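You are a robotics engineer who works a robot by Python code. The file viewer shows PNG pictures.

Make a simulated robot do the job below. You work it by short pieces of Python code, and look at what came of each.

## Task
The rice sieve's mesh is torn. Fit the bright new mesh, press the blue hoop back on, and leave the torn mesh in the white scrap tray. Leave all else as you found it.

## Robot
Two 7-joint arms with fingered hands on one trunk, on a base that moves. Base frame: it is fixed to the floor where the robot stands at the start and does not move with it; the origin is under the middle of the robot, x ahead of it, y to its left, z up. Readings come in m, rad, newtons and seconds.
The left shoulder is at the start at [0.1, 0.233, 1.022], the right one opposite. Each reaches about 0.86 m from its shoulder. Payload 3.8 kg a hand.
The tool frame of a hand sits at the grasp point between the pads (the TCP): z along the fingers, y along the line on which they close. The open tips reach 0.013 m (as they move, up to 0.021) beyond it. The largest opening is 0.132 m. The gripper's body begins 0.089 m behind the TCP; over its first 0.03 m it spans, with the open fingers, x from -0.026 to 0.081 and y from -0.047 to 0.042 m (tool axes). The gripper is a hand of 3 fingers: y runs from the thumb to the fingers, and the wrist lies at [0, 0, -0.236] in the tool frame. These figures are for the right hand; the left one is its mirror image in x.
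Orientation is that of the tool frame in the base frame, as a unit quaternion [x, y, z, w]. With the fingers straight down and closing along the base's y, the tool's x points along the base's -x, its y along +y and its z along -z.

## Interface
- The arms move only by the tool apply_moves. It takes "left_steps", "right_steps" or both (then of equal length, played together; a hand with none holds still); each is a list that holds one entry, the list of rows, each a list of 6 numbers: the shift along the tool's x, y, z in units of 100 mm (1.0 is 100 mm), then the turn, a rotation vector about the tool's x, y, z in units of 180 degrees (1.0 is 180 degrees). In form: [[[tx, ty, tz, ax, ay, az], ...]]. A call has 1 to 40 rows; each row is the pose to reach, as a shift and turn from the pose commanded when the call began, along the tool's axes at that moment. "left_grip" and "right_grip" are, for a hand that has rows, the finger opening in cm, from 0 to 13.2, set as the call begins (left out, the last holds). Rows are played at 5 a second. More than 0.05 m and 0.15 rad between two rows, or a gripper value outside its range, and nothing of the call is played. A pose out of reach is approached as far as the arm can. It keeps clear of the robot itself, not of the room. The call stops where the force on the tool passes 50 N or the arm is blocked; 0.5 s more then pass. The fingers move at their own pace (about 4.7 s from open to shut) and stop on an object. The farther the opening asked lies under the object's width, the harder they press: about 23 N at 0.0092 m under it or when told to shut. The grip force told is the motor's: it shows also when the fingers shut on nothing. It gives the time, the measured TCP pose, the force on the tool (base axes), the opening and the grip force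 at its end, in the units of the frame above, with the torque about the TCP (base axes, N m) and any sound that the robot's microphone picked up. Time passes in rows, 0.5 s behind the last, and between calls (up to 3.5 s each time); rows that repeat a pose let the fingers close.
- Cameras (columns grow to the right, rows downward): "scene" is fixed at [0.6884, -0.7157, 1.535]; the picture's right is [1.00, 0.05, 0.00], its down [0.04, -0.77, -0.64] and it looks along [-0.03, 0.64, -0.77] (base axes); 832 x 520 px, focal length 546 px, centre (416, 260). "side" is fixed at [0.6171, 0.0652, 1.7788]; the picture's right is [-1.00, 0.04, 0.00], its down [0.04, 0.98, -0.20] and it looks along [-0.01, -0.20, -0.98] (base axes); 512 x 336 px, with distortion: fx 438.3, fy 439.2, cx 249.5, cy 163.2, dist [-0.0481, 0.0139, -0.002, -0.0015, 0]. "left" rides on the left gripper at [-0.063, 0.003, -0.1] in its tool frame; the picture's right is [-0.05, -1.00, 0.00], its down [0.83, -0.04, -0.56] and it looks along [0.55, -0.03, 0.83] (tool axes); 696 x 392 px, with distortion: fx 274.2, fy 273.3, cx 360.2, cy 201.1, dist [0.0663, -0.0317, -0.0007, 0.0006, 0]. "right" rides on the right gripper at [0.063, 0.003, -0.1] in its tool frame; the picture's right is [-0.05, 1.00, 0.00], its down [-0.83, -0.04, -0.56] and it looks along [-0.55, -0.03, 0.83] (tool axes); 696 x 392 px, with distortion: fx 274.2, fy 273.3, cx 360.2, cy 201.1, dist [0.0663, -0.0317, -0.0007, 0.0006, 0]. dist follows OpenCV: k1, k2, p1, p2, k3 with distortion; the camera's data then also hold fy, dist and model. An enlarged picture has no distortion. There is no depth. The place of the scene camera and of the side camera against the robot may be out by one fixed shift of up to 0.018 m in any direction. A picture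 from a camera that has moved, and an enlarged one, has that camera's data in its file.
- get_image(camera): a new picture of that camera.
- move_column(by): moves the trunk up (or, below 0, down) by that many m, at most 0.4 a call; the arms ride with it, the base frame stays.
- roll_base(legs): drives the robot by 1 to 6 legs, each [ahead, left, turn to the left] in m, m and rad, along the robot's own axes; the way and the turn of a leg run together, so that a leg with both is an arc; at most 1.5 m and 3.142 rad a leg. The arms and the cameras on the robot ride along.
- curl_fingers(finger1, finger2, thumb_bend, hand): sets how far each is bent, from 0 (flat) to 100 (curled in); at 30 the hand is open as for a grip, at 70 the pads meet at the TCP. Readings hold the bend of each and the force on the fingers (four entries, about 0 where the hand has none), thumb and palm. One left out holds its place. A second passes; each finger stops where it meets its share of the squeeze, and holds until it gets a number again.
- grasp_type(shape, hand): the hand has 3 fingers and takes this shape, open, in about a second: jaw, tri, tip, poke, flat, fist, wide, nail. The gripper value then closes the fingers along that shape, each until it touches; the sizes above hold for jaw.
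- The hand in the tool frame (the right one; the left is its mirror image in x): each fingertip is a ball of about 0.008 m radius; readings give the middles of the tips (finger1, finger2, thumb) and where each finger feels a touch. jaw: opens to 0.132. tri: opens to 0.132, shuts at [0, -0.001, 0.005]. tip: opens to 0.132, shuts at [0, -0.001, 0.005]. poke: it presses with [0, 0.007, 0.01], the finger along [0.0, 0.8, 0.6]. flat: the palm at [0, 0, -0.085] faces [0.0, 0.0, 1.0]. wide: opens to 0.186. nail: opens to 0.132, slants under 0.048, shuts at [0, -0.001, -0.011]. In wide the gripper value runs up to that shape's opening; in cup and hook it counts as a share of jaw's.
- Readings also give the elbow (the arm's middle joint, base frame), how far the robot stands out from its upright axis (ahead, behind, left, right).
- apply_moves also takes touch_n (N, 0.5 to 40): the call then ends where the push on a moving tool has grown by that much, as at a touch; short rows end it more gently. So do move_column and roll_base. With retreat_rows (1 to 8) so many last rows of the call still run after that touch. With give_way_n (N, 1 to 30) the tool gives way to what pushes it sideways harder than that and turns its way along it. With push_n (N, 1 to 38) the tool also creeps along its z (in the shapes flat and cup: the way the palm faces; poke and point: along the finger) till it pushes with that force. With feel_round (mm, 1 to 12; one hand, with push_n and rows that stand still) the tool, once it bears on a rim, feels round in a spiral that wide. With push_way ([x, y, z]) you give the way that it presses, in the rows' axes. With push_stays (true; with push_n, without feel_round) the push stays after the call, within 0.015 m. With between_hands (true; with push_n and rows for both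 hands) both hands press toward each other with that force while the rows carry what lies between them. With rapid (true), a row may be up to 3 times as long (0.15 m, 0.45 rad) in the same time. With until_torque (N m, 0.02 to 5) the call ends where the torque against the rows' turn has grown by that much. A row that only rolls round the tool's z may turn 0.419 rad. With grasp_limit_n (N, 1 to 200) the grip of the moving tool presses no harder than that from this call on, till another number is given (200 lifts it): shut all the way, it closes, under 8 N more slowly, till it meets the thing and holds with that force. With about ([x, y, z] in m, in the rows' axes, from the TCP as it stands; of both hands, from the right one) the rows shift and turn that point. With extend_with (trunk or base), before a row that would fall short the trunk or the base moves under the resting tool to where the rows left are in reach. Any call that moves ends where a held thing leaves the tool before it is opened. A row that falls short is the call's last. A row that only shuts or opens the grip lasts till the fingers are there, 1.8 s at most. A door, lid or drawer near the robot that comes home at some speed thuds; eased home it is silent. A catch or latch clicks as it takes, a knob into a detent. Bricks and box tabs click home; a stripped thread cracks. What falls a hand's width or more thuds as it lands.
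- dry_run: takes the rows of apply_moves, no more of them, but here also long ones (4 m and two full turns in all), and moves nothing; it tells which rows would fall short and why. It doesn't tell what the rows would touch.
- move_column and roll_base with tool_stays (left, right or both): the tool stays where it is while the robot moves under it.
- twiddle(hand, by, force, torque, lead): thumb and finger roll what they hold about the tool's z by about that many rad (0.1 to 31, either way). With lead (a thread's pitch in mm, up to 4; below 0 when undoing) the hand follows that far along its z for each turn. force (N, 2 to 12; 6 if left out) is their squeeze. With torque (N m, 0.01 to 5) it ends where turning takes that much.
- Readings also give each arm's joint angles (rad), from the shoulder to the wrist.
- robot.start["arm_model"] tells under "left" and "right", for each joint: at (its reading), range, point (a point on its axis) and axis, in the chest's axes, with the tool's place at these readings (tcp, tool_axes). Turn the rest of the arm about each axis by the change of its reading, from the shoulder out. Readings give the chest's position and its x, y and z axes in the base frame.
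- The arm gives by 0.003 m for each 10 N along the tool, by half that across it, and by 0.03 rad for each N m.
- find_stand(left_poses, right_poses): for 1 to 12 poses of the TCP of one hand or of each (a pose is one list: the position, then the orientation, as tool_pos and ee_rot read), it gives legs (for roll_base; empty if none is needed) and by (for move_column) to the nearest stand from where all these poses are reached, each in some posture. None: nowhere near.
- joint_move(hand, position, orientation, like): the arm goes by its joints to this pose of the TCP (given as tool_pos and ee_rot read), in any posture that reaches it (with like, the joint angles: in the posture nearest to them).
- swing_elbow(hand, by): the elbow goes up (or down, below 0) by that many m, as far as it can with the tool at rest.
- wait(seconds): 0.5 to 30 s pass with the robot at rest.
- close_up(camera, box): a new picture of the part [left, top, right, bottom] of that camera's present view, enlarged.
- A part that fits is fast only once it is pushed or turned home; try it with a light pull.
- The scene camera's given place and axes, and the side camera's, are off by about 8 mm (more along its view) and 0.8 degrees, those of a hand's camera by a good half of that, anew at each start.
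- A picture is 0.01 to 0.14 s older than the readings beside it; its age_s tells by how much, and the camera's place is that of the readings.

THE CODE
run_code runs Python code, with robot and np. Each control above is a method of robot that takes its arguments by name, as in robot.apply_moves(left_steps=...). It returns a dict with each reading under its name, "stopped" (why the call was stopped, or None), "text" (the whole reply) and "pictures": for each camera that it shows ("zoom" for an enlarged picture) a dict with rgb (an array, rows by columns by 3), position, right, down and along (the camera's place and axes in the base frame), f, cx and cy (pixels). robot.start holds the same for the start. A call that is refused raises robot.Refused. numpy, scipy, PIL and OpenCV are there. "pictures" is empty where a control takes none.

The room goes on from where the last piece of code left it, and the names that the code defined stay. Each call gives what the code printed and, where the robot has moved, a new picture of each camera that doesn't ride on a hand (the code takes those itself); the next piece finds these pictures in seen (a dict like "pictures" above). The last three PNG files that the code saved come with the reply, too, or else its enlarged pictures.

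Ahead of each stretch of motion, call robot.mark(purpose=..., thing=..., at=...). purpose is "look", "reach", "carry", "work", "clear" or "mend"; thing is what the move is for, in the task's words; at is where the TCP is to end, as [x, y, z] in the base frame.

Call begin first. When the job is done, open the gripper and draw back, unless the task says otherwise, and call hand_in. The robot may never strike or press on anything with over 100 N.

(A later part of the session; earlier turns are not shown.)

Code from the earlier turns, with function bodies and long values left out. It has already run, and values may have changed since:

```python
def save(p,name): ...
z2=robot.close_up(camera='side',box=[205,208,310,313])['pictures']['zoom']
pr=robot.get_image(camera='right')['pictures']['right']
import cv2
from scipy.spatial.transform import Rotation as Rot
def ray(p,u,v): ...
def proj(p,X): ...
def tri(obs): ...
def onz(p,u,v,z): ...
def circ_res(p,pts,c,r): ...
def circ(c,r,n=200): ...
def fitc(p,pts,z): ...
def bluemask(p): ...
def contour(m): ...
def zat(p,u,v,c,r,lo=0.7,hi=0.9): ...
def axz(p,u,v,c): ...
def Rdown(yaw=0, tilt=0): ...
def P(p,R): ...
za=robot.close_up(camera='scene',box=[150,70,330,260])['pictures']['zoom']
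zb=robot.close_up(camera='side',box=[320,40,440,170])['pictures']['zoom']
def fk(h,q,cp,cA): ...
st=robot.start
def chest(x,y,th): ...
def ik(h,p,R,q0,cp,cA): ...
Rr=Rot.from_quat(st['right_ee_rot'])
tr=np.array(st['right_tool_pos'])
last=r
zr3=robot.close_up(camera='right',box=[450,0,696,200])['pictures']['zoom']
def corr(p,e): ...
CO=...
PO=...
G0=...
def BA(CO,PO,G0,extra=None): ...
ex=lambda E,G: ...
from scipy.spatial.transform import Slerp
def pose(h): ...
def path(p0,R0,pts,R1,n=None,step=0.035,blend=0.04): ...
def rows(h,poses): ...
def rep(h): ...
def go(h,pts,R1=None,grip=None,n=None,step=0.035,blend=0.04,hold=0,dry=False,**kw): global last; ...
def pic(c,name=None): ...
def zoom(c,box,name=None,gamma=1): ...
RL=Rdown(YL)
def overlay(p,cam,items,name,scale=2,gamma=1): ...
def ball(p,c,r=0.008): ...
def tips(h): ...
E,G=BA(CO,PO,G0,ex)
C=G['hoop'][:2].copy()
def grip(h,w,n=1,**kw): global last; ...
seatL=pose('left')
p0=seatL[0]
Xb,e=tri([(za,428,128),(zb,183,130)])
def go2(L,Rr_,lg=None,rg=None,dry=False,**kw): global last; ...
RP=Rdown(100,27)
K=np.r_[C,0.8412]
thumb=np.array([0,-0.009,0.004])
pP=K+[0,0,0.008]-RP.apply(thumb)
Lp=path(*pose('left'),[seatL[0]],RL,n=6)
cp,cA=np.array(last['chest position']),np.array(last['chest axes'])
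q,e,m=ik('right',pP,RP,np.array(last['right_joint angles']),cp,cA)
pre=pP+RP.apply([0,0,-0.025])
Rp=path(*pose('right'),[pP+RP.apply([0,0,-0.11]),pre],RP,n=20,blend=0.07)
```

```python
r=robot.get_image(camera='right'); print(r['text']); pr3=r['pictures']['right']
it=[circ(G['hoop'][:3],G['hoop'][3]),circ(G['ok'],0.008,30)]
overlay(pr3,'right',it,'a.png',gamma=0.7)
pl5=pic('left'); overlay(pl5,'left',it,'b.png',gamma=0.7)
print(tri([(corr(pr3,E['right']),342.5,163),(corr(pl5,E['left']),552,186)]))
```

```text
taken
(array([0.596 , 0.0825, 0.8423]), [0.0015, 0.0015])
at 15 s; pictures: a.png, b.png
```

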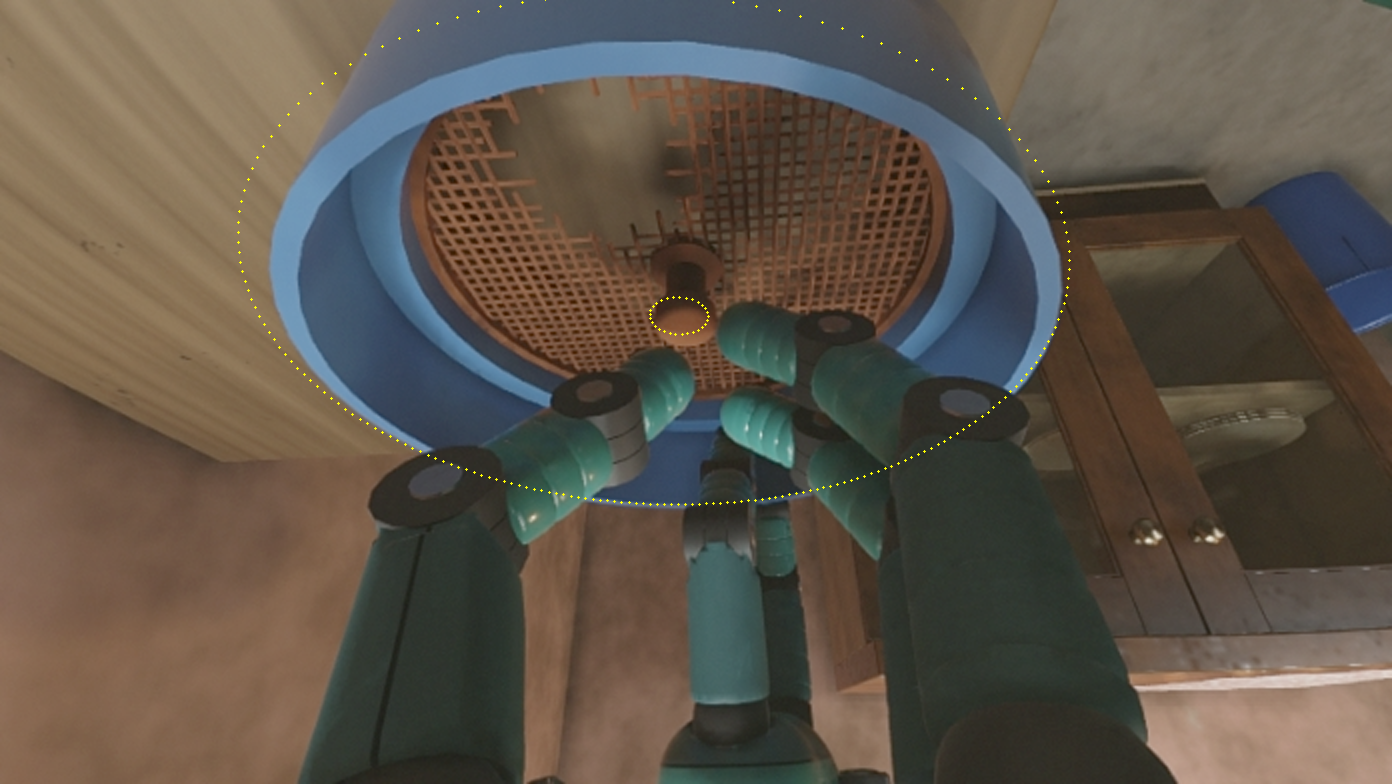

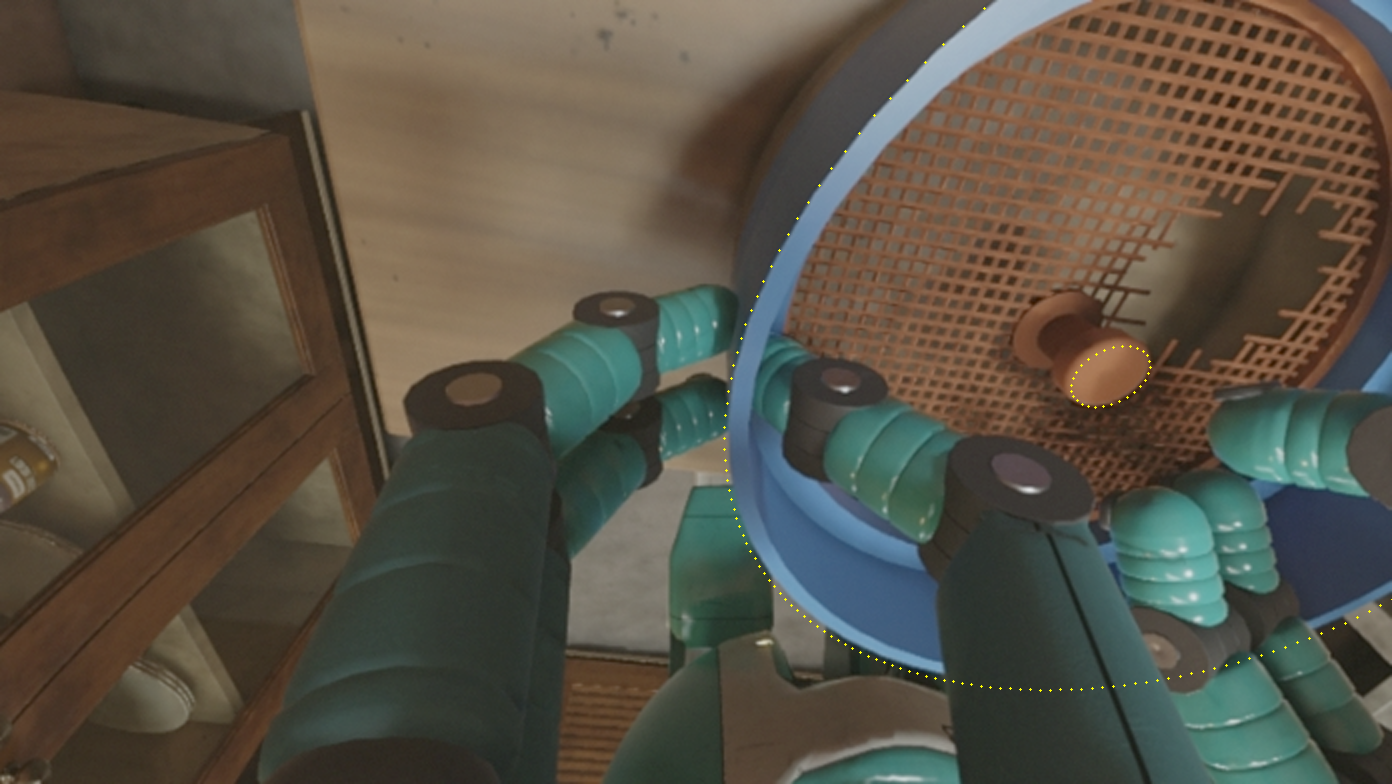

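```python
CO.append(('right',pr3,'hoop2',[(135,131),(335,20),(530,140),(345,253),(180,211),(500,197),(200,48),(470,56)]))
PO.append(('right',pr3,'ok2',342.5,163.3))
CO.append(('left',pl5,'hoop2',[(364,215),(497,0),(470,336),(400,300),(400,102)]))
PO.append(('left',pl5,'ok2',553.5,186.5))
G0['hoop2']=list(G['hoop']);G0['ok2']=list(G['ok'])
CO[1]=('side',z2,'hoop',[x for i,x in enumerate(CO[1][3]) if i!=1]); CO[4]=('right',zr3,'hoop',CO[4][3][:3])
def ex(E,G):
    return np.r_[(G['ring'][:2]-G['nk'][:2])/0.0003,(G['hoop'][:2]-G['ok'][:2])/0.0005,(G['hoop2'][:2]-G['ok2'][:2])/0.0005,
      (G['hoop2']-G['hoop']-[-0.0007,0.0005,0,0])/[0.0007,0.0007,0.0003,0.0001],(G['ok2'][2]-G['ok'][2])/0.0003]
E,G=BA(CO,PO,G0,ex)
it=[circ(G['hoop2'][:3],G['hoop2'][3]),circ(G['ok2'],0.008,30)]
p,R=pose('right')
it+=[ball(pr3,p+R.apply(t)) for t in [[0.012, 0.008, 0.005], [-0.012, 0.008, 0.005], [0, -0.009, 0.004]]]
overlay(pr3,'right',it,'a.png',gamma=0.7)
overlay(pr,'right',[ball(pr,tr+Rr.apply(t)) for t in st['right_fingertips']],'b.png',gamma=0.7)
```

```text
scene hoop [-0.2  0.6  0.  -0.3  0.1 -0.  -0.1 -0.  -0.  -0. ]
side hoop [-0.1 -0.7  0.  -0.  -0.2 -0.4 -0.5 -0.4 -0.1]
left hoop [ 0.8  0.   0.2  0.3  0.1 -0.2 -0.  -0.3  0.7 -0. ]
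left hoop [0.5 0.1 0.5 0.4 0.1 0.6]
right hoop [ 0.4  0.5 -0.2]
right hoop [-0.5  0.3  0.6]
scene ring [ 0.1 -0.1  0.1 -0.1]
side ring [0.2 0.2 0.5 0.1]
right ring [-0.2  0.1 -0.4  0.1]
right ring [-0.4 -0.1 -0.2  0.1]
left hoop [-0.4 -0.1 -0.4  2.3]
right hoop2 [-1.7 -0.2  0.7 -0.4  1.4 -2.1 -1.2  0.4]
left hoop2 [-0.5 -0.6 -0.6 -1.4  0.4]
scene ok [-0.1 -0.4]
side ok [-0.4  0.1]
left ok [-0.2  0.7]
right ok [-0.3  0.6]
scene nk [0.5 0.2]
side nk [ 0.6 -0.4]
right nk [ 0.4 -0. ]
right nk [0.  0.2]
scene tc [0.2 0. ]
left tc [-0.1  0.6]
left tc [ 0.2 -0.3]
left ok [-0.5  0.1]
right ok2 [-1.1  0. ]
left ok2 [0.1 0. ]
scene [-0.0055  0.0025 -0.0105  0.0038 -0.0051 -0.0078]
side [ 0.0001 -0.0037 -0.0031  0.0004  0.0086  0.0031]
left [-0.0038  0.0015  0.0013 -0.0021 -0.0007  0.0013]
right [ 0.0023 -0.0021 -0.0059  0.0087 -0.0012 -0.006 ]
hoop [0.5949 0.081  0.8655 0.0868] +- [0.0008 0.0007 0.0019 0.0002]
ring [ 0.8759 -0.0736  0.7821  0.0782] +- [0.0012 0.0013 0.0022 0.0003]
ok [0.5949 0.0808 0.8423] +- [0.0008 0.0008 0.0019]
nk [ 0.8759 -0.0736  0.8021] +- [0.0012 0.0013 0.0023]
tc [0.4562 0.2633 0.7763] +- [0.0013 0.0011 0.0024]
hoop2 [0.5953 0.0811 0.8652 0.0867] +- [0.0009 0.0007 0.0019 0.0002]
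ok2 [0.595  0.0811 0.8423] +- [0.0009 0.0008 0.0019]
at 15 s; pictures: a.png, b.png
```

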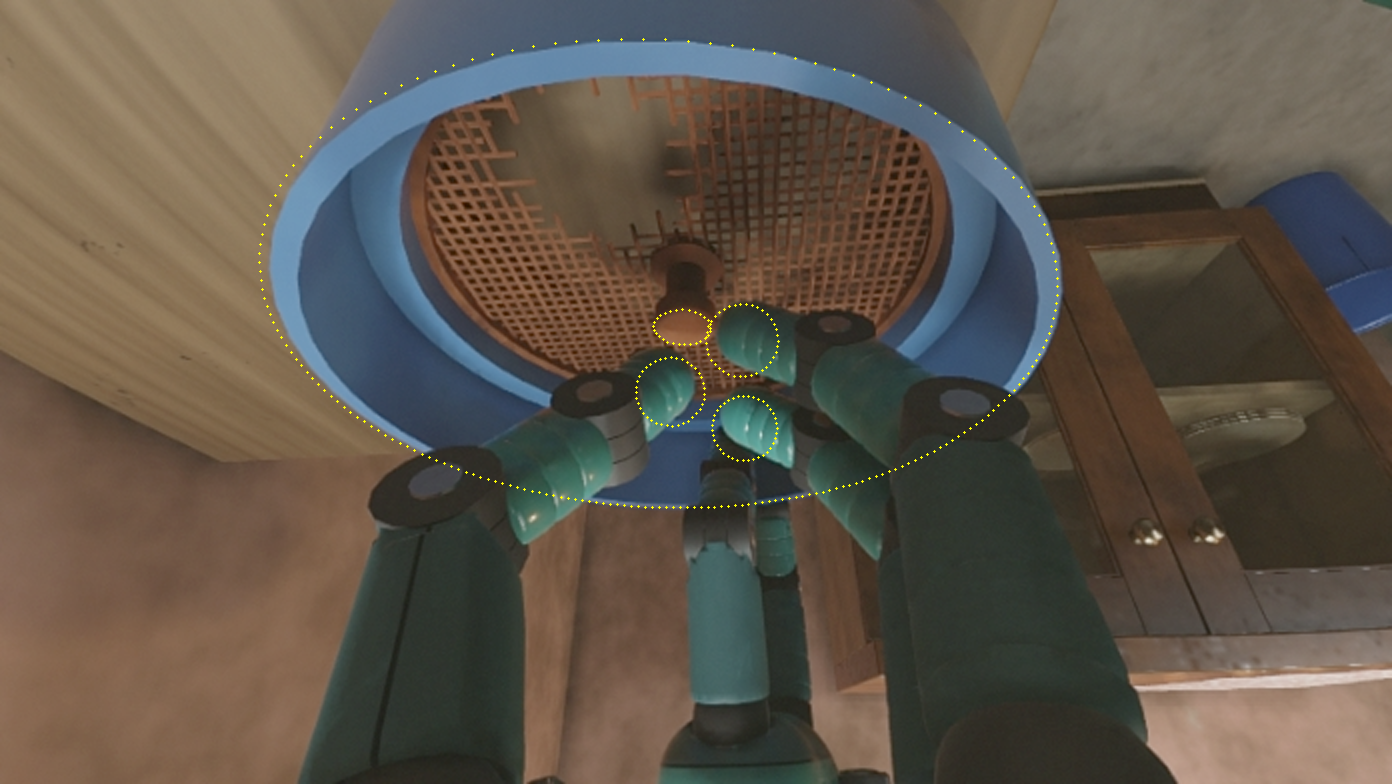

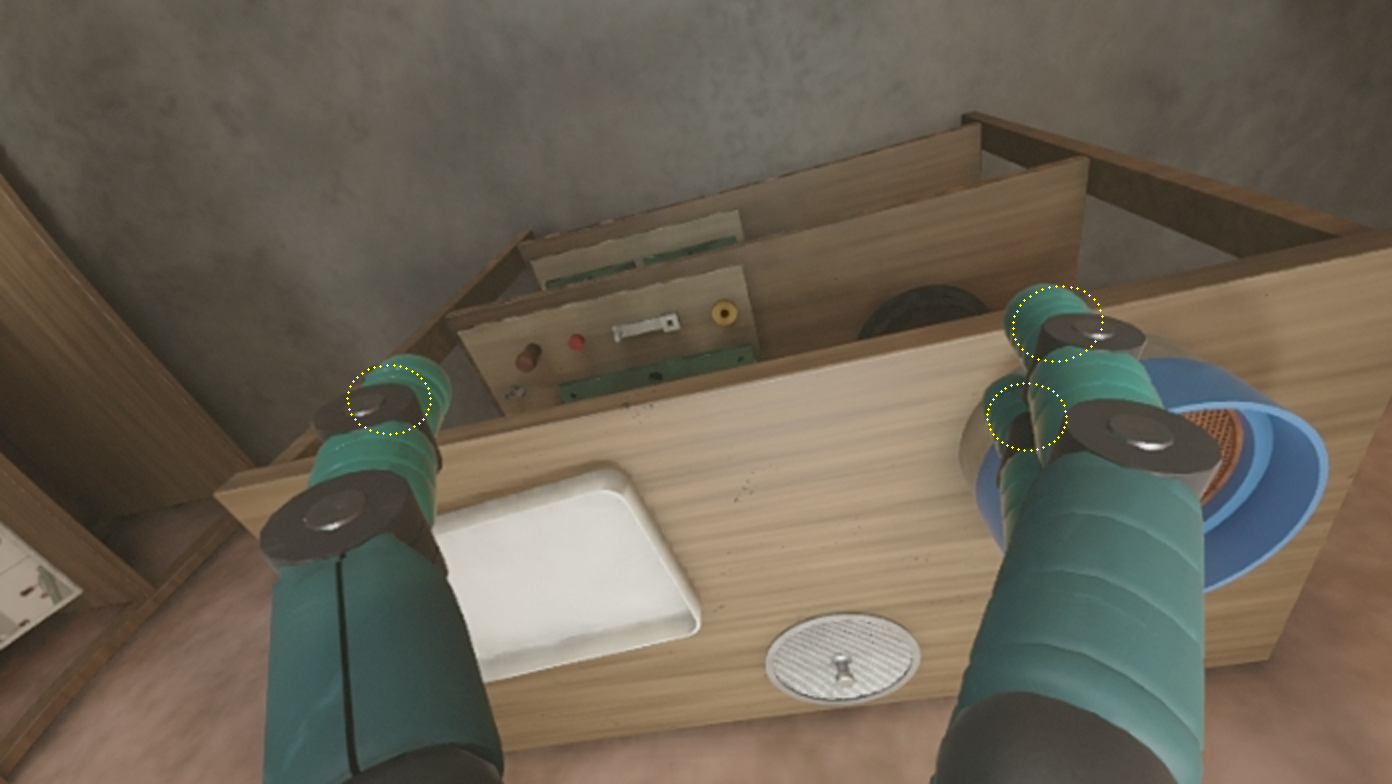

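```python
K=np.array([0.5945,0.081,0.842])
pP=K+[0,0,0.008]-RP.apply(thumb); print(pP)
robot.mark(purpose='work',thing='knob of the torn mesh, to hold the sieve down',at=list(map(float,pP)))
go('right',[pP+[0,0,0.008],pP+[0,0,-0.010]],RP,n=8,blend=0.006,touch_n=8)
pl6=pic('left','a.png'); pr4=pic('right','b.png')
print(last['left_contact_force'])
```

```text
[0.586  0.0776 0.8536]
t 16.7 stopped stopped in row 6 (right hand): the force on the tool changed by as much as was asked; the commanded pose now lies on the row's line, as far along as the tool got
  right tool_pos [0.5859, 0.0785, 0.8589]
  right ee_rot [0.746, -0.625, -0.178, -0.148]
  right contact_force [-0.4, -0.6, 0.8]
  right torque [-0.02, 0.01, -0.01]
  right gripper_width 0.0002
  right finger_force 23.1
  right finger forces [0.1, 0.1, 0.0, 0.0, 0.0, 0.0]
  right fingertips [[0.0119, 0.0003, 0.0034], [-0.0125, -0.0006, 0.003], [-0.0009, -0.0021, 0.0009]]
  > left_touch: [[-0.0101, 0.003, 0.0052], [0.0116, 0.0024, 0.005], [0.0003, -0.0008, 0.0036]]
  > right joints allow a turn about the tool's z of: [4.189, -1.571]
  > stopped in row 6 (right hand): the force on the tool changed by as much as was asked; the commanded pose now lies on the row's line, as far along as the tool got
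[-0.9, 0.2, -0.7]
at 17 s; pictures: scene, side, a.png, b.png
```

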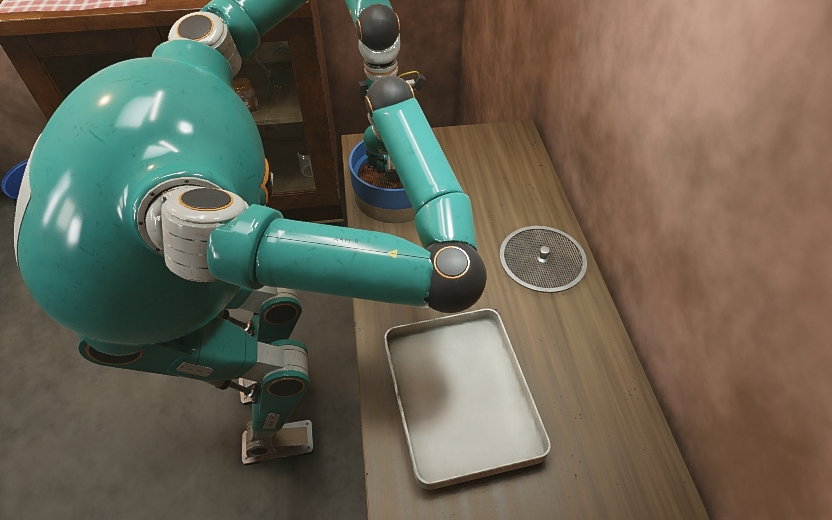

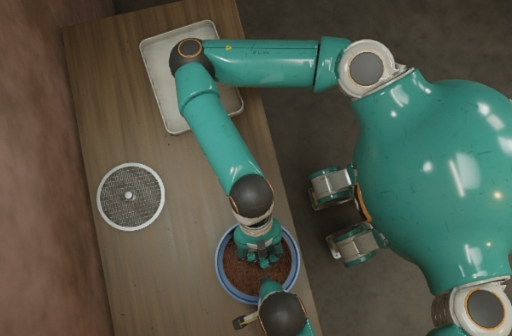

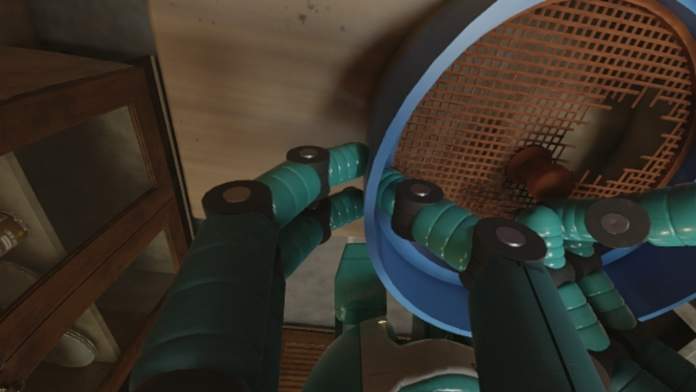

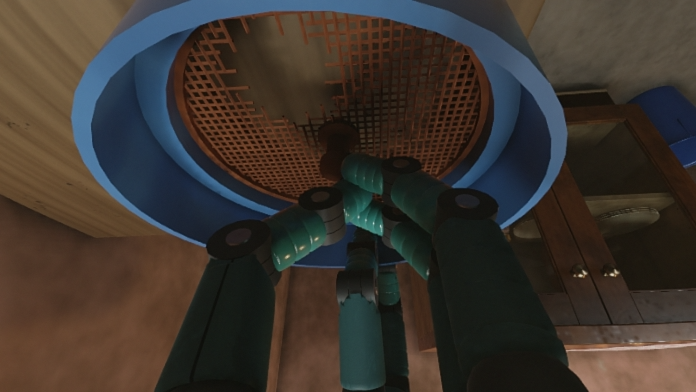

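```python
f1=np.array(last['right_fingertips'][0])
pP=K+[0,-0.001,0.008]-RP.apply(f1); print(pP)
robot.mark(purpose='work',thing='knob of the torn mesh, to hold the sieve down',at=list(map(float,pP)))
p,R=pose('right')
go('right',[(p+pP)/2+[0,0,0.004],pP+[0,0,0.002]],RP,n=3)
p,R=pose('right')
last=robot.apply_moves(right_steps=[[[0]*6]*6],push_n=18,push_way=list(map(float,R.inv().apply([0,0,-1]))),push_stays=True); rep('right')
pl6=pic('left','a.png'); pr4=zoom('right',[250,90,470,250],'b.png',0.6)
print(last['left_contact_force'],last['left_tool_pos'])
```

```text
[0.5932 0.089  0.8584]
t 17.8 stopped None
  right tool_pos [0.591, 0.0888, 0.8631]
  right ee_rot [0.745, -0.623, -0.182, -0.15]
  right contact_force [-3.3, -1.5, 2.6]
  right torque [-0.09, 0.03, -0.02]
  right gripper_width 0.0002
  right finger_force 6.0
  right finger forces [5.9, 0.0, 0.0, 0.1, 0.1, 0.0]
  right fingertips [[0.0121, 0.0056, 0.0049], [-0.0117, 0.0023, 0.005], [-0.0004, -0.006, 0.002]]
  > left_touch: [[-0.01, 0.0032, 0.0056], [0.0108, 0.0019, 0.0052], [0.0002, -0.0011, 0.0024]]
  > right_touch: [[0.0155, 0.0032, 0.0124], -, -]
  > right joints allow a turn about the tool's z of: [4.363, -1.571]
t 19.3 stopped None
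  right tool_pos [0.5879, 0.0898, 0.8579]
  right ee_rot [0.745, -0.623, -0.184, -0.151]
  right contact_force [-7.6, -3.6, 17.5]
  right torque [-0.17, 0.13, -0.05]
  right gripper_width 0.0002
  right finger_force 3.5
  right finger forces [18.8, 0.0, 0.1, 0.0, 0.0, 0.0]
  right fingertips [[0.0117, 0.0041, 0.0045], [-0.0117, 0.0023, 0.005], [0.0006, -0.007, 0.0033]]
  > left_mean force: [2.46, 1.15, -1.65]
  > left_touch: [[-0.0101, 0.0028, 0.0047], [0.011, 0.002, 0.0051], [-0.0004, -0.0008, 0.0034]]
  > right_mean force: [-6.01, -2.75, 13.12]
  > right_still pressing with: 18
  > right_touch: [[0.0141, -0.0005, 0.0083], -, -]
  > right joints allow a turn about the tool's z of: [4.363, -1.571]
[3.1, 0.8, -2.5] [0.5697, 0.1614, 0.852]
at 19 s; pictures: scene, side, a.png, b.png
```

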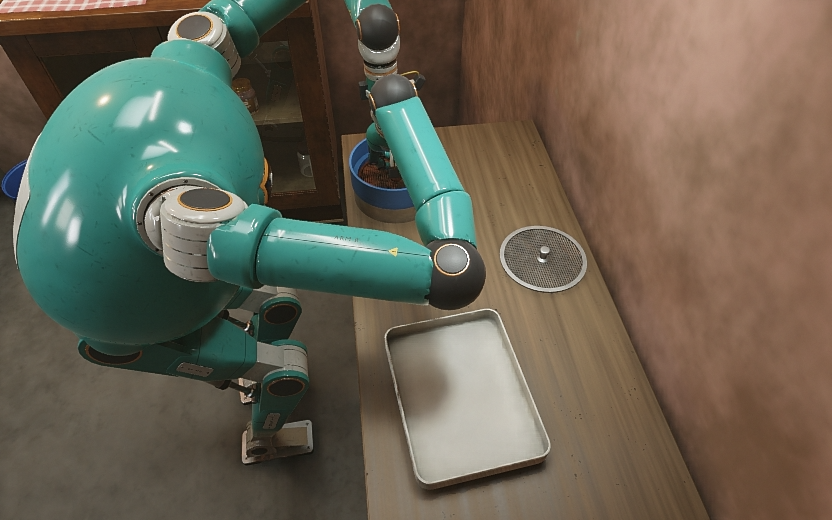

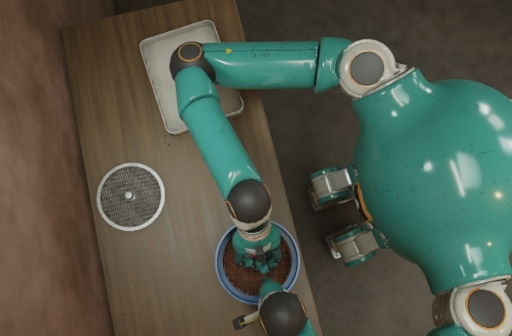

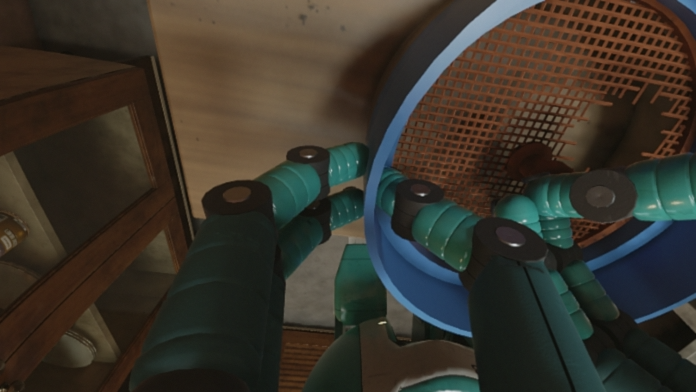

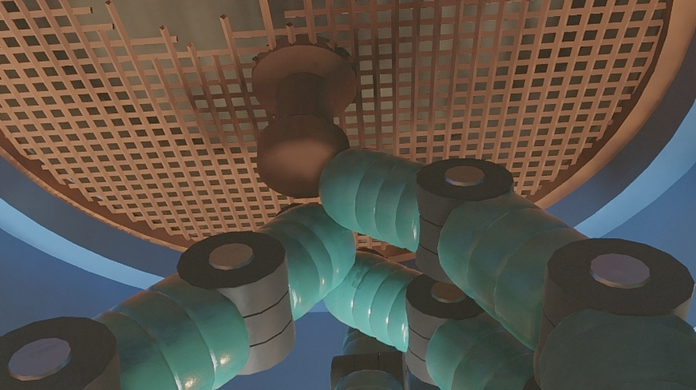

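```python
robot.mark(purpose='mend',thing='knob of the torn mesh, to hold the sieve down',at=[0.599,0.091,0.861])
go('right',[[0.589,0.089,0.872],[0.5975,0.0905,0.871]],RP,n=4,blend=0.005)
print(tips('right'))
p,R=pose('right')
last=robot.apply_moves(right_steps=[[[0]*6]*6],push_n=18,push_way=list(map(float,R.inv().apply([0,0,-1]))),push_stays=True); rep('right')
print(tips('right'))
pl6=pic('left','a.png'); pr4=zoom('right',[250,90,470,250],'b.png',0.6)
print(last['left_contact_force'],last['left_tool_pos'])
```

```text
t 20.5 stopped None
  right tool_pos [0.5998, 0.0879, 0.8652]
  right ee_rot [0.744, -0.626, -0.18, -0.15]
  right contact_force [-3.9, -0.7, 2.6]
  right torque [-0.05, 0.08, -0.03]
  right gripper_width 0.0002
  right finger_force 3.5
  right finger forces [5.8, 0.0, 0.1, 0.1, 0.0, 0.0]
  right fingertips [[0.0124, 0.0068, 0.0063], [-0.0117, 0.0023, 0.005], [0.0006, -0.007, 0.0033]]
  > left_touch: [[-0.01, 0.0034, 0.0051], [0.011, 0.0014, 0.005], [0.0009, -0.0007, 0.0034]]
  > right_touch: [[0.0153, 0.0058, 0.0152], -, -]
  > right joints allow a turn about the tool's z of: [4.363, -1.571]
[[0.5945 0.0787 0.854 ]
 [0.5954 0.1    0.8661]
 [0.6065 0.0901 0.862 ]]
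t 21.9 stopped None
  right tool_pos [0.5972, 0.0904, 0.8602]
  right ee_rot [0.743, -0.627, -0.178, -0.153]
  right contact_force [-9.3, 0.0, 17.3]
  right torque [-0.17, 0.22, -0.08]
  right gripper_width 0.0002
  right finger_force 3.1
  right finger forces [20.5, 0.1, 0.0, 0.1, 0.1, 0.0]
  right fingertips [[0.0119, 0.0053, 0.0053], [-0.0117, 0.0023, 0.005], [0.0006, -0.007, 0.0033]]
  > left_mean force: [3.68, 0.39, -2.46]
  > left_touch: [[-0.011, 0.0031, 0.0046], [0.0111, 0.0011, 0.005], [0.0011, -0.0006, 0.0029]]
  > right_mean force: [-7.9, -1.57, 13.38]
  > right_still pressing with: 18
  > right_touch: [[0.0142, 0.003, 0.0109], -, -]
  > right joints allow a turn about the tool's z of: [4.363, -1.571]
[[0.5934 0.0815 0.85  ]
 [0.5928 0.1025 0.8611]
 [0.604  0.0925 0.857 ]]
[3.9, 0.5, -1.7] [0.5701, 0.1613, 0.852]
at 22 s; pictures: scene, side, a.png, b.png
```

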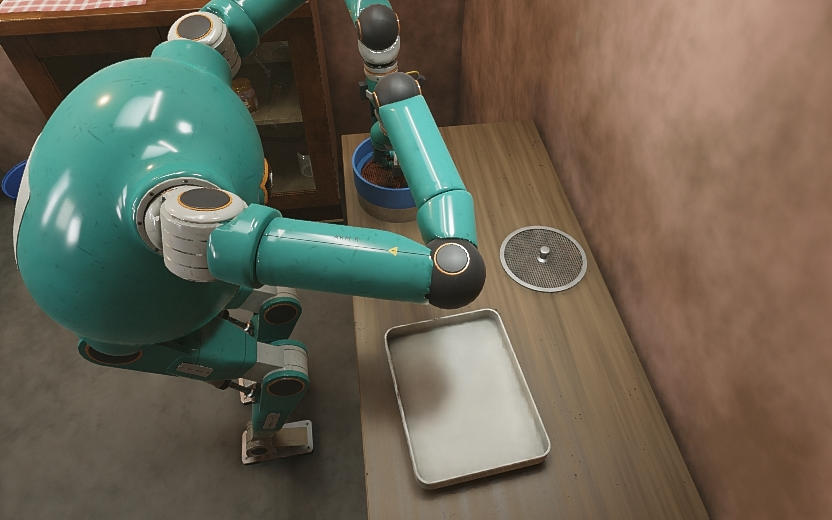

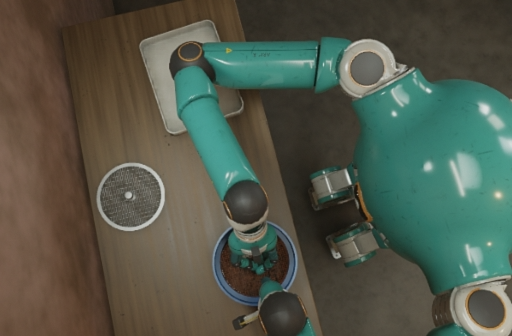

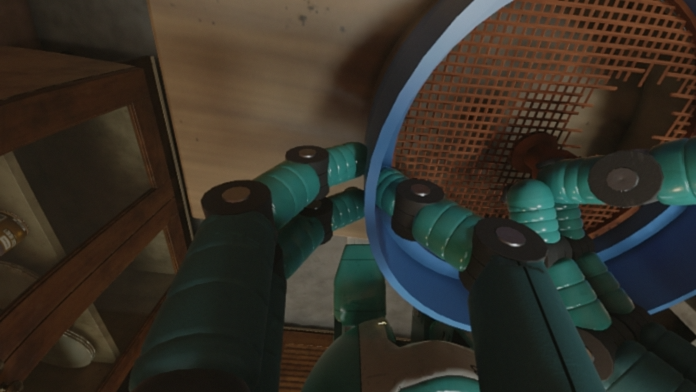

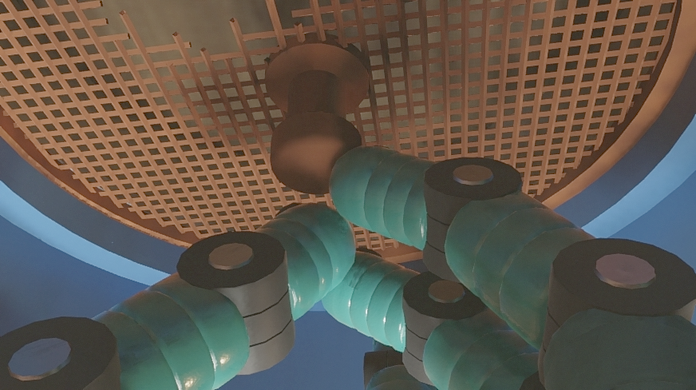

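```python
zq=zoom('left',[440,90,660,250],'a.png',0.5)
zd1=zoom('side',[205,208,310,313],'c.png')
q=corr(pr4,E['right']); print('knob top',onz(q,313,168,0.8423),'flange',onz(q,317,80,0.8225))
print('flange left',onz(corr(pl6,E['left']),535,151,0.8225))
p,R=pose('right'); print('contact',p+R.apply([0.0142, 0.003, 0.0109]))
def rimfit(p,z,cam,c0,r0,tol=0.003):
    m=cv2.morphologyEx(bluemask(p),cv2.MORPH_OPEN,np.ones((3,3),np.uint8))
    cs,_=cv2.findContours(m,cv2.RETR_EXTERNAL,cv2.CHAIN_APPROX_NONE); pts=np.vstack([c[:,0] for c in cs if len(c)>40])
    h=cv2.convexHull(pts)[:,0].astype(float); return fitc(corr(p,E[cam]),h,z)
print(rimfit(z2,0.865,'side',C,0.086),rimfit(zd1,0.865,'side',C,0.086))
```

```text
knob top [0.6008 0.0838 0.8423] flange [0.6005 0.0805 0.8225]
flange left [0.6044 0.0869 0.8225]
contact [0.5956 0.0824 0.844 ]
(array([0.5946, 0.0813]), np.float64(0.08643678756953081), np.float64(0.000660751245424103)) (array([0.5998, 0.0834]), np.float64(0.08672642443279555), np.float64(0.0002257549566375157))
at 22 s; pictures: a.png, c.png
```

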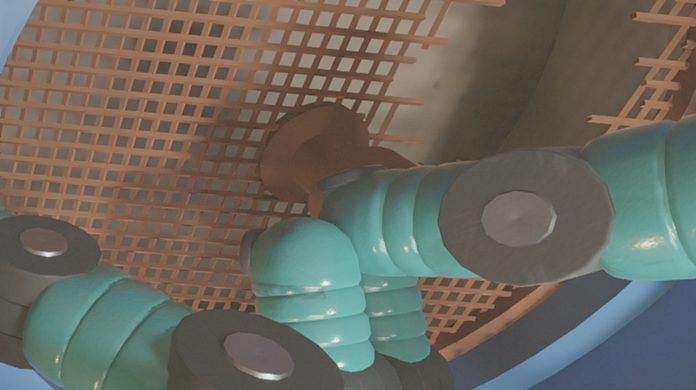

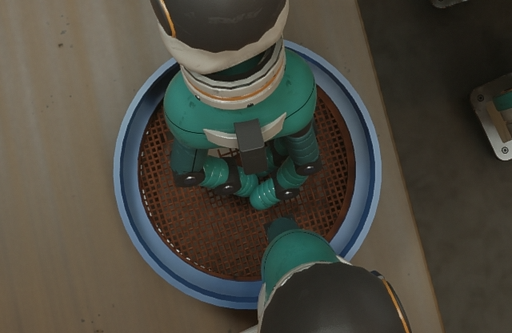

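```python
p,R=pose('right')
d=R.inv().apply([-0.003,0,0])*10
robot.mark(purpose='mend',thing='knob of the torn mesh, to hold the sieve down',at=list(map(float,p)))
last=robot.apply_moves(right_steps=[[list(map(float,np.r_[d*s,0,0,0])) for s in (0.5,1)]],push_n=20,push_way=list(map(float,R.inv().apply([0,0,-1]))),push_stays=True); rep('right')
pr4=zoom('right',[250,90,470,250],'b.png',0.6)
print(last['left_contact_force'],last['left_tool_pos'])
```

```text
t 22.7 stopped None
  right tool_pos [0.595, 0.0894, 0.8601]
  right ee_rot [0.743, -0.627, -0.177, -0.153]
  right contact_force [-7.9, -0.9, 17.3]
  right torque [-0.16, 0.12, -0.07]
  right gripper_width 0.0002
  right finger_force 2.7
  right finger forces [18.1, 0.0, 0.1, 0.0, 0.1, 0.0]
  right fingertips [[0.0118, 0.004, 0.0041], [-0.0117, 0.0023, 0.005], [0.0006, -0.007, 0.0033]]
  > left_touch: [[-0.0104, 0.0022, 0.0049], [0.011, 0.0013, 0.0054], [0.0014, -0.0009, 0.0028]]
  > right_still pressing with: 20
  > right_touch: [[0.0145, 0.0014, 0.0089], -, -]
  > right joints allow a turn about the tool's z of: [4.363, -1.571]
[4.2, 0.0, -2.8] [0.5701, 0.1613, 0.852]
at 23 s; pictures: scene, side, b.png
```

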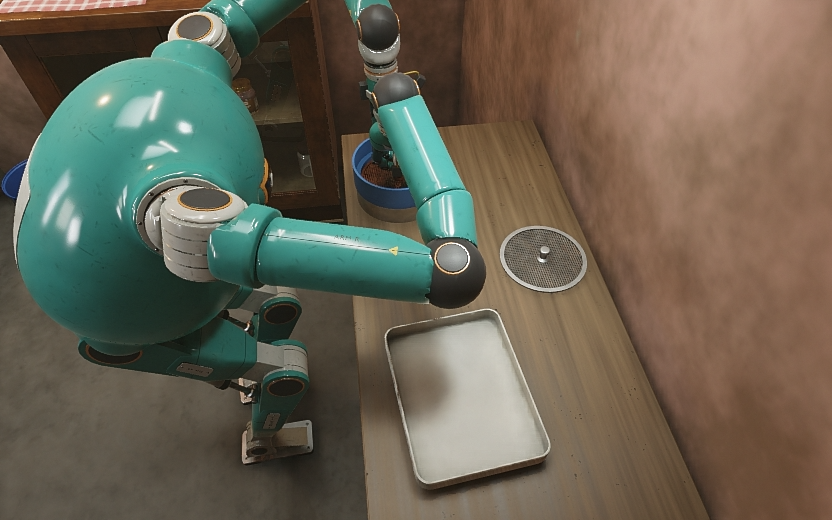

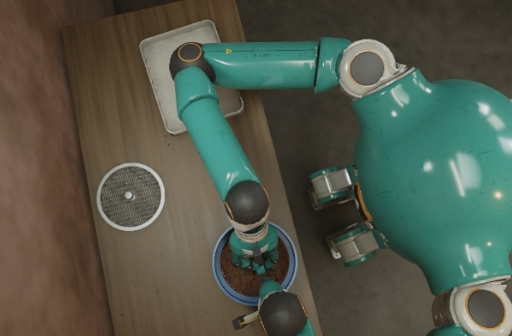

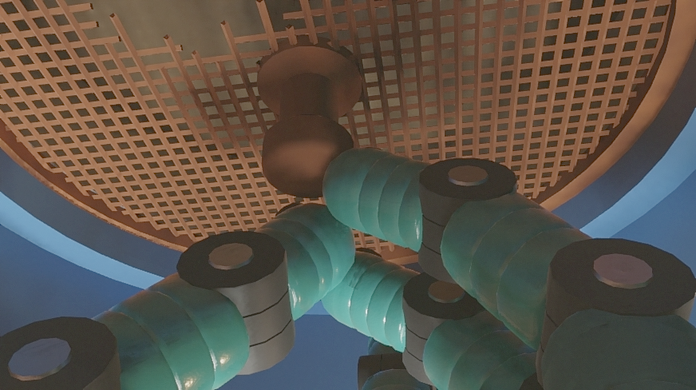

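```python
p0,_=pose('left')
robot.mark(purpose='work',thing='blue hoop',at=list(map(float,p0+[0,0,0.012])))
go('left',[p0+[0,0,0.012]],n=6)
rep('right')
pl7=pic('left','a.png'); pr5=pic('right','b.png'); zs3=zoom('scene',[335,115,460,235],'c.png',0.7)
```

```text
t 24.2 stopped None
  left tool_pos [0.5697, 0.1604, 0.864]
  left ee_rot [-0.153, 0.988, 0.001, 0.005]
  left contact_force [3.7, -3.7, -2.3]
  left torque [0.07, -0.05, 0.05]
  left gripper_width 0.0
  left finger_force 23.3
  left finger forces [10.8, 8.3, 0.0, 0.0, 23.5, 0.0]
  left fingertips [[-0.0123, 0.0082, 0.0044], [0.0119, 0.0063, 0.0052], [-0.0002, -0.0079, 0.0042]]
  > left_touch: [[-0.0116, 0.0033, 0.005], [0.0108, 0.0012, 0.0039], [0.0011, -0.002, 0.0038]]
  > right_still pressing with: 20
  > right_touch: [[0.013, 0.0008, 0.0071], -, [0.0019, -0.0056, 0.0078]]
  > left joints allow a turn about the tool's z of: [2.967, -3.142]
  > heard: pop
t 24.2 stopped None
  right tool_pos [0.5957, 0.0908, 0.8559]
  right ee_rot [0.745, -0.625, -0.179, -0.153]
  right contact_force [-9.2, -0.4, 19.6]
  right torque [-0.11, 0.07, -0.08]
  right gripper_width 0.0002
  right finger_force 5.1
  right finger forces [18.8, 0.0, 0.0, 0.1, 6.8, 0.0]
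  right fingertips [[0.0124, 0.0055, 0.0051], [-0.0117, 0.0023, 0.005], [0.0002, -0.0061, 0.0031]]
  > left_touch: [[-0.0116, 0.0033, 0.005], [0.0108, 0.0012, 0.0039], [0.0011, -0.002, 0.0038]]
  > right_still pressing with: 20
  > right_touch: [[0.013, 0.0008, 0.0071], -, [0.0019, -0.0056, 0.0078]]
  > left joints allow a turn about the tool's z of: [2.967, -3.142]
  > heard: pop
at 24 s; pictures: scene, side, a.png, b.png, c.png
```

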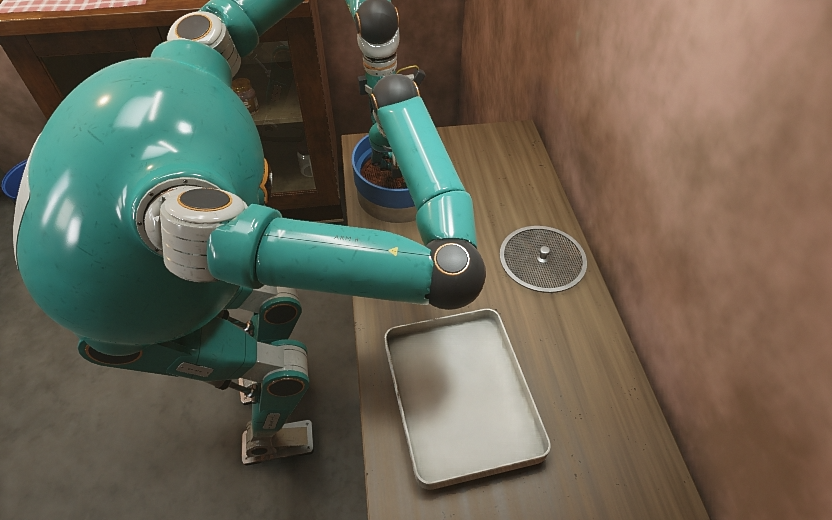

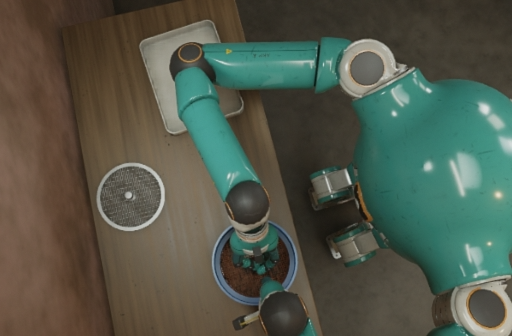

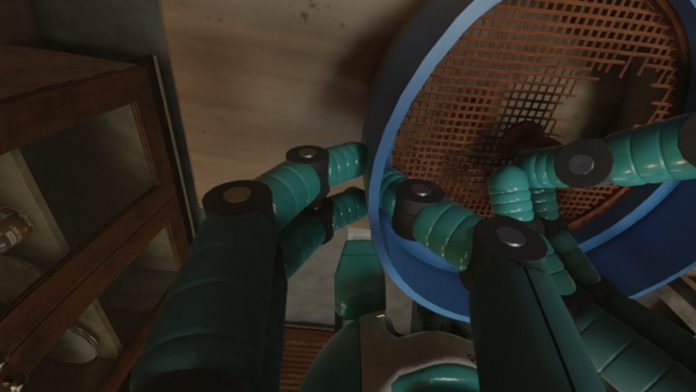

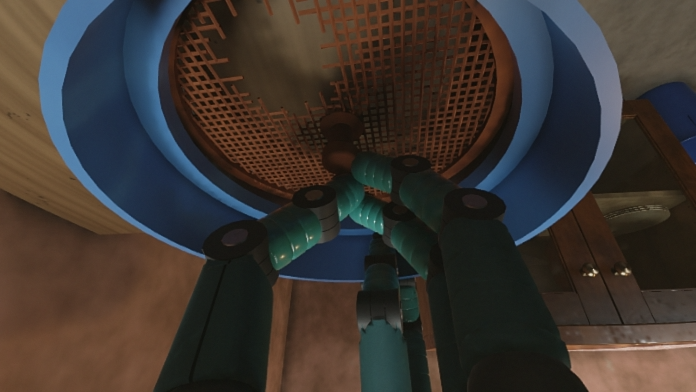

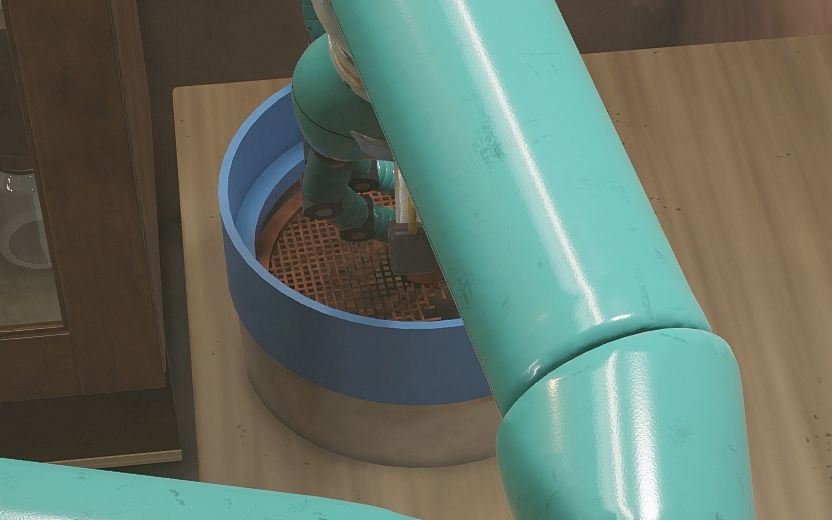

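```python
RK=Rdown(60)
p,R=pose('right')
waitR=np.array([0.615,-0.045,0.965])
Rp=path(p,R,[p+[0,-0.004,0.065],waitR],RK,n=14,blend=0.04)
# keep the slant till the fingers are out of the hoop
sl=Slerp([0,1],Rot.concatenate([R,RK])); ss=np.clip((np.arange(1,15)-3)/11,0,1); ss=3*ss**2-2*ss**3
Rp=[(a,sl(s)) for (a,_),s in zip(Rp,ss)]
pL,RLm=pose('left')
Lp=[(pL,RLm)]*8+path(pL,RLm,[pL+[0,0,0.055]],RLm,n=7)
robot.mark(purpose='carry',thing='blue hoop',at=list(map(float,pL+[0,0,0.055])))
go2(Lp,Rp,rg=4.0)
pl8=pic('left','a.png'); pr6=pic('right','b.png'); zs4=zoom('scene',[325,85,470,235],'c.png',0.7)
```

```text
t 27.5 stopped None
  left tool_pos [0.5696, 0.1623, 0.9196]
  left ee_rot [-0.152, 0.988, 0.002, 0.004]
  left contact_force [-0.7, 1.5, -2.1]
  left torque [0.13, 0.08, 0.0]
  left gripper_width 0.0
  left finger_force 22.5
  left finger forces [11.5, 11.1, 0.0, 0.0, 23.3, 0.0]
  left fingertips [[-0.0113, 0.0066, 0.0057], [0.0119, 0.0063, 0.0052], [0.0, -0.0086, 0.0036]]
  > left_touch: [[-0.0102, 0.0026, 0.0072], [0.0108, 0.0008, 0.0065], [0.0002, -0.003, 0.0013]]
  > left joints allow a turn about the tool's z of: [2.967, -3.142]
  > right joints allow a turn about the tool's z of: [4.014, -2.269]
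t 27.5 stopped None
  right tool_pos [0.6177, -0.0461, 0.9573]
  right ee_rot [-0.498, 0.867, -0.004, 0.0]
  right contact_force [0.3, -0.4, -0.4]
  right torque [0.01, -0.02, -0.01]
  right gripper_width 0.0405
  right finger_force 0.1
  right finger forces [0.0, 0.0, 0.0, 0.0, 0.1, 0.1]
  right fingertips [[0.012, 0.0284, 0.0045], [-0.0121, 0.0283, 0.0054], [0.0002, -0.0295, 0.0039]]
  > left_touch: [[-0.0102, 0.0026, 0.0072], [0.0108, 0.0008, 0.0065], [0.0002, -0.003, 0.0013]]
  > left joints allow a turn about the tool's z of: [2.967, -3.142]
  > right joints allow a turn about the tool's z of: [4.014, -2.269]
at 28 s; pictures: scene, side, a.png, b.png, c.png
```

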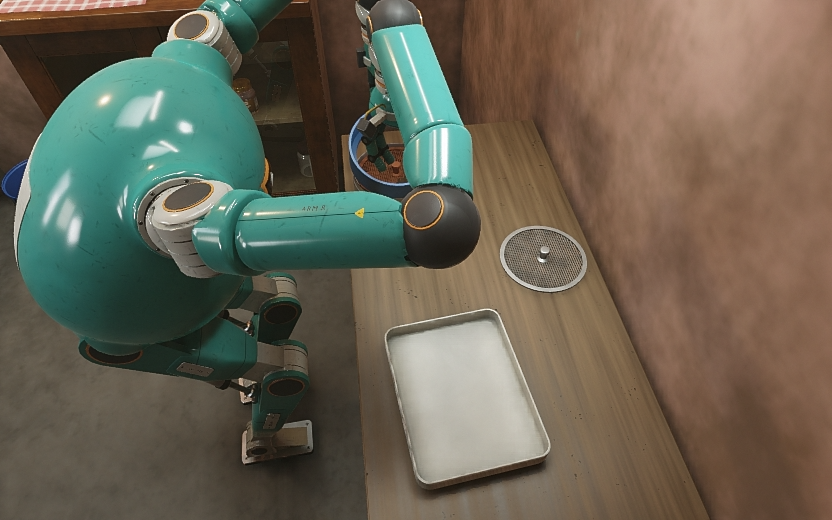

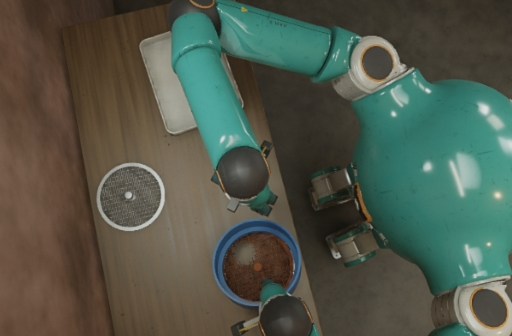

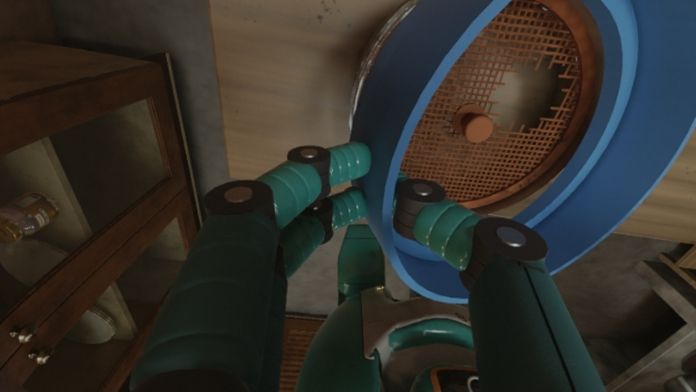

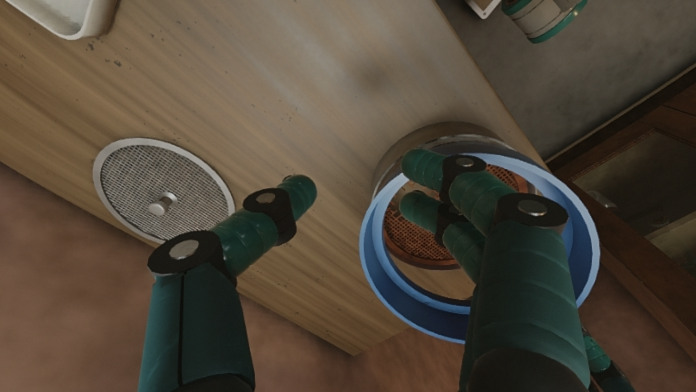

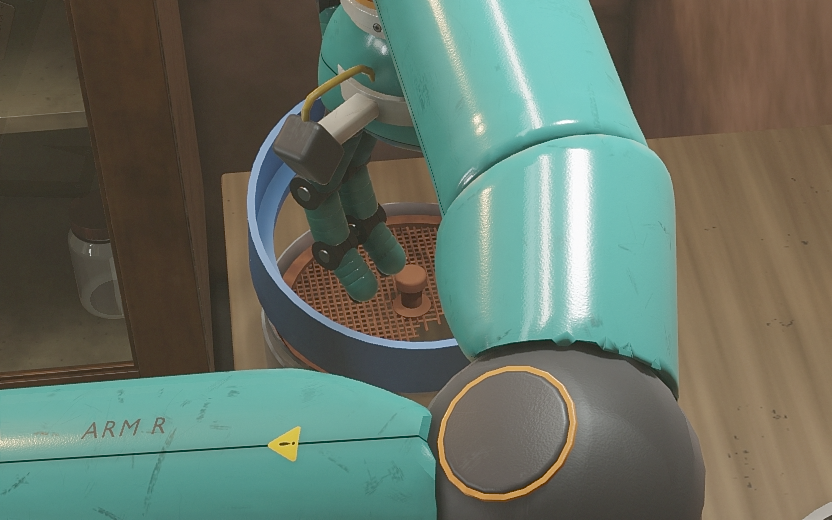

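```python
zr7=zoom('right',[340,110,620,350],'a.png',0.6)
zl4=zoom('left',[330,0,696,310],'b.png',0.6)
zd2=zoom('side',[205,208,310,313],'c.png',0.8)
```

```text
at 28 s; pictures: a.png, b.png, c.png
```

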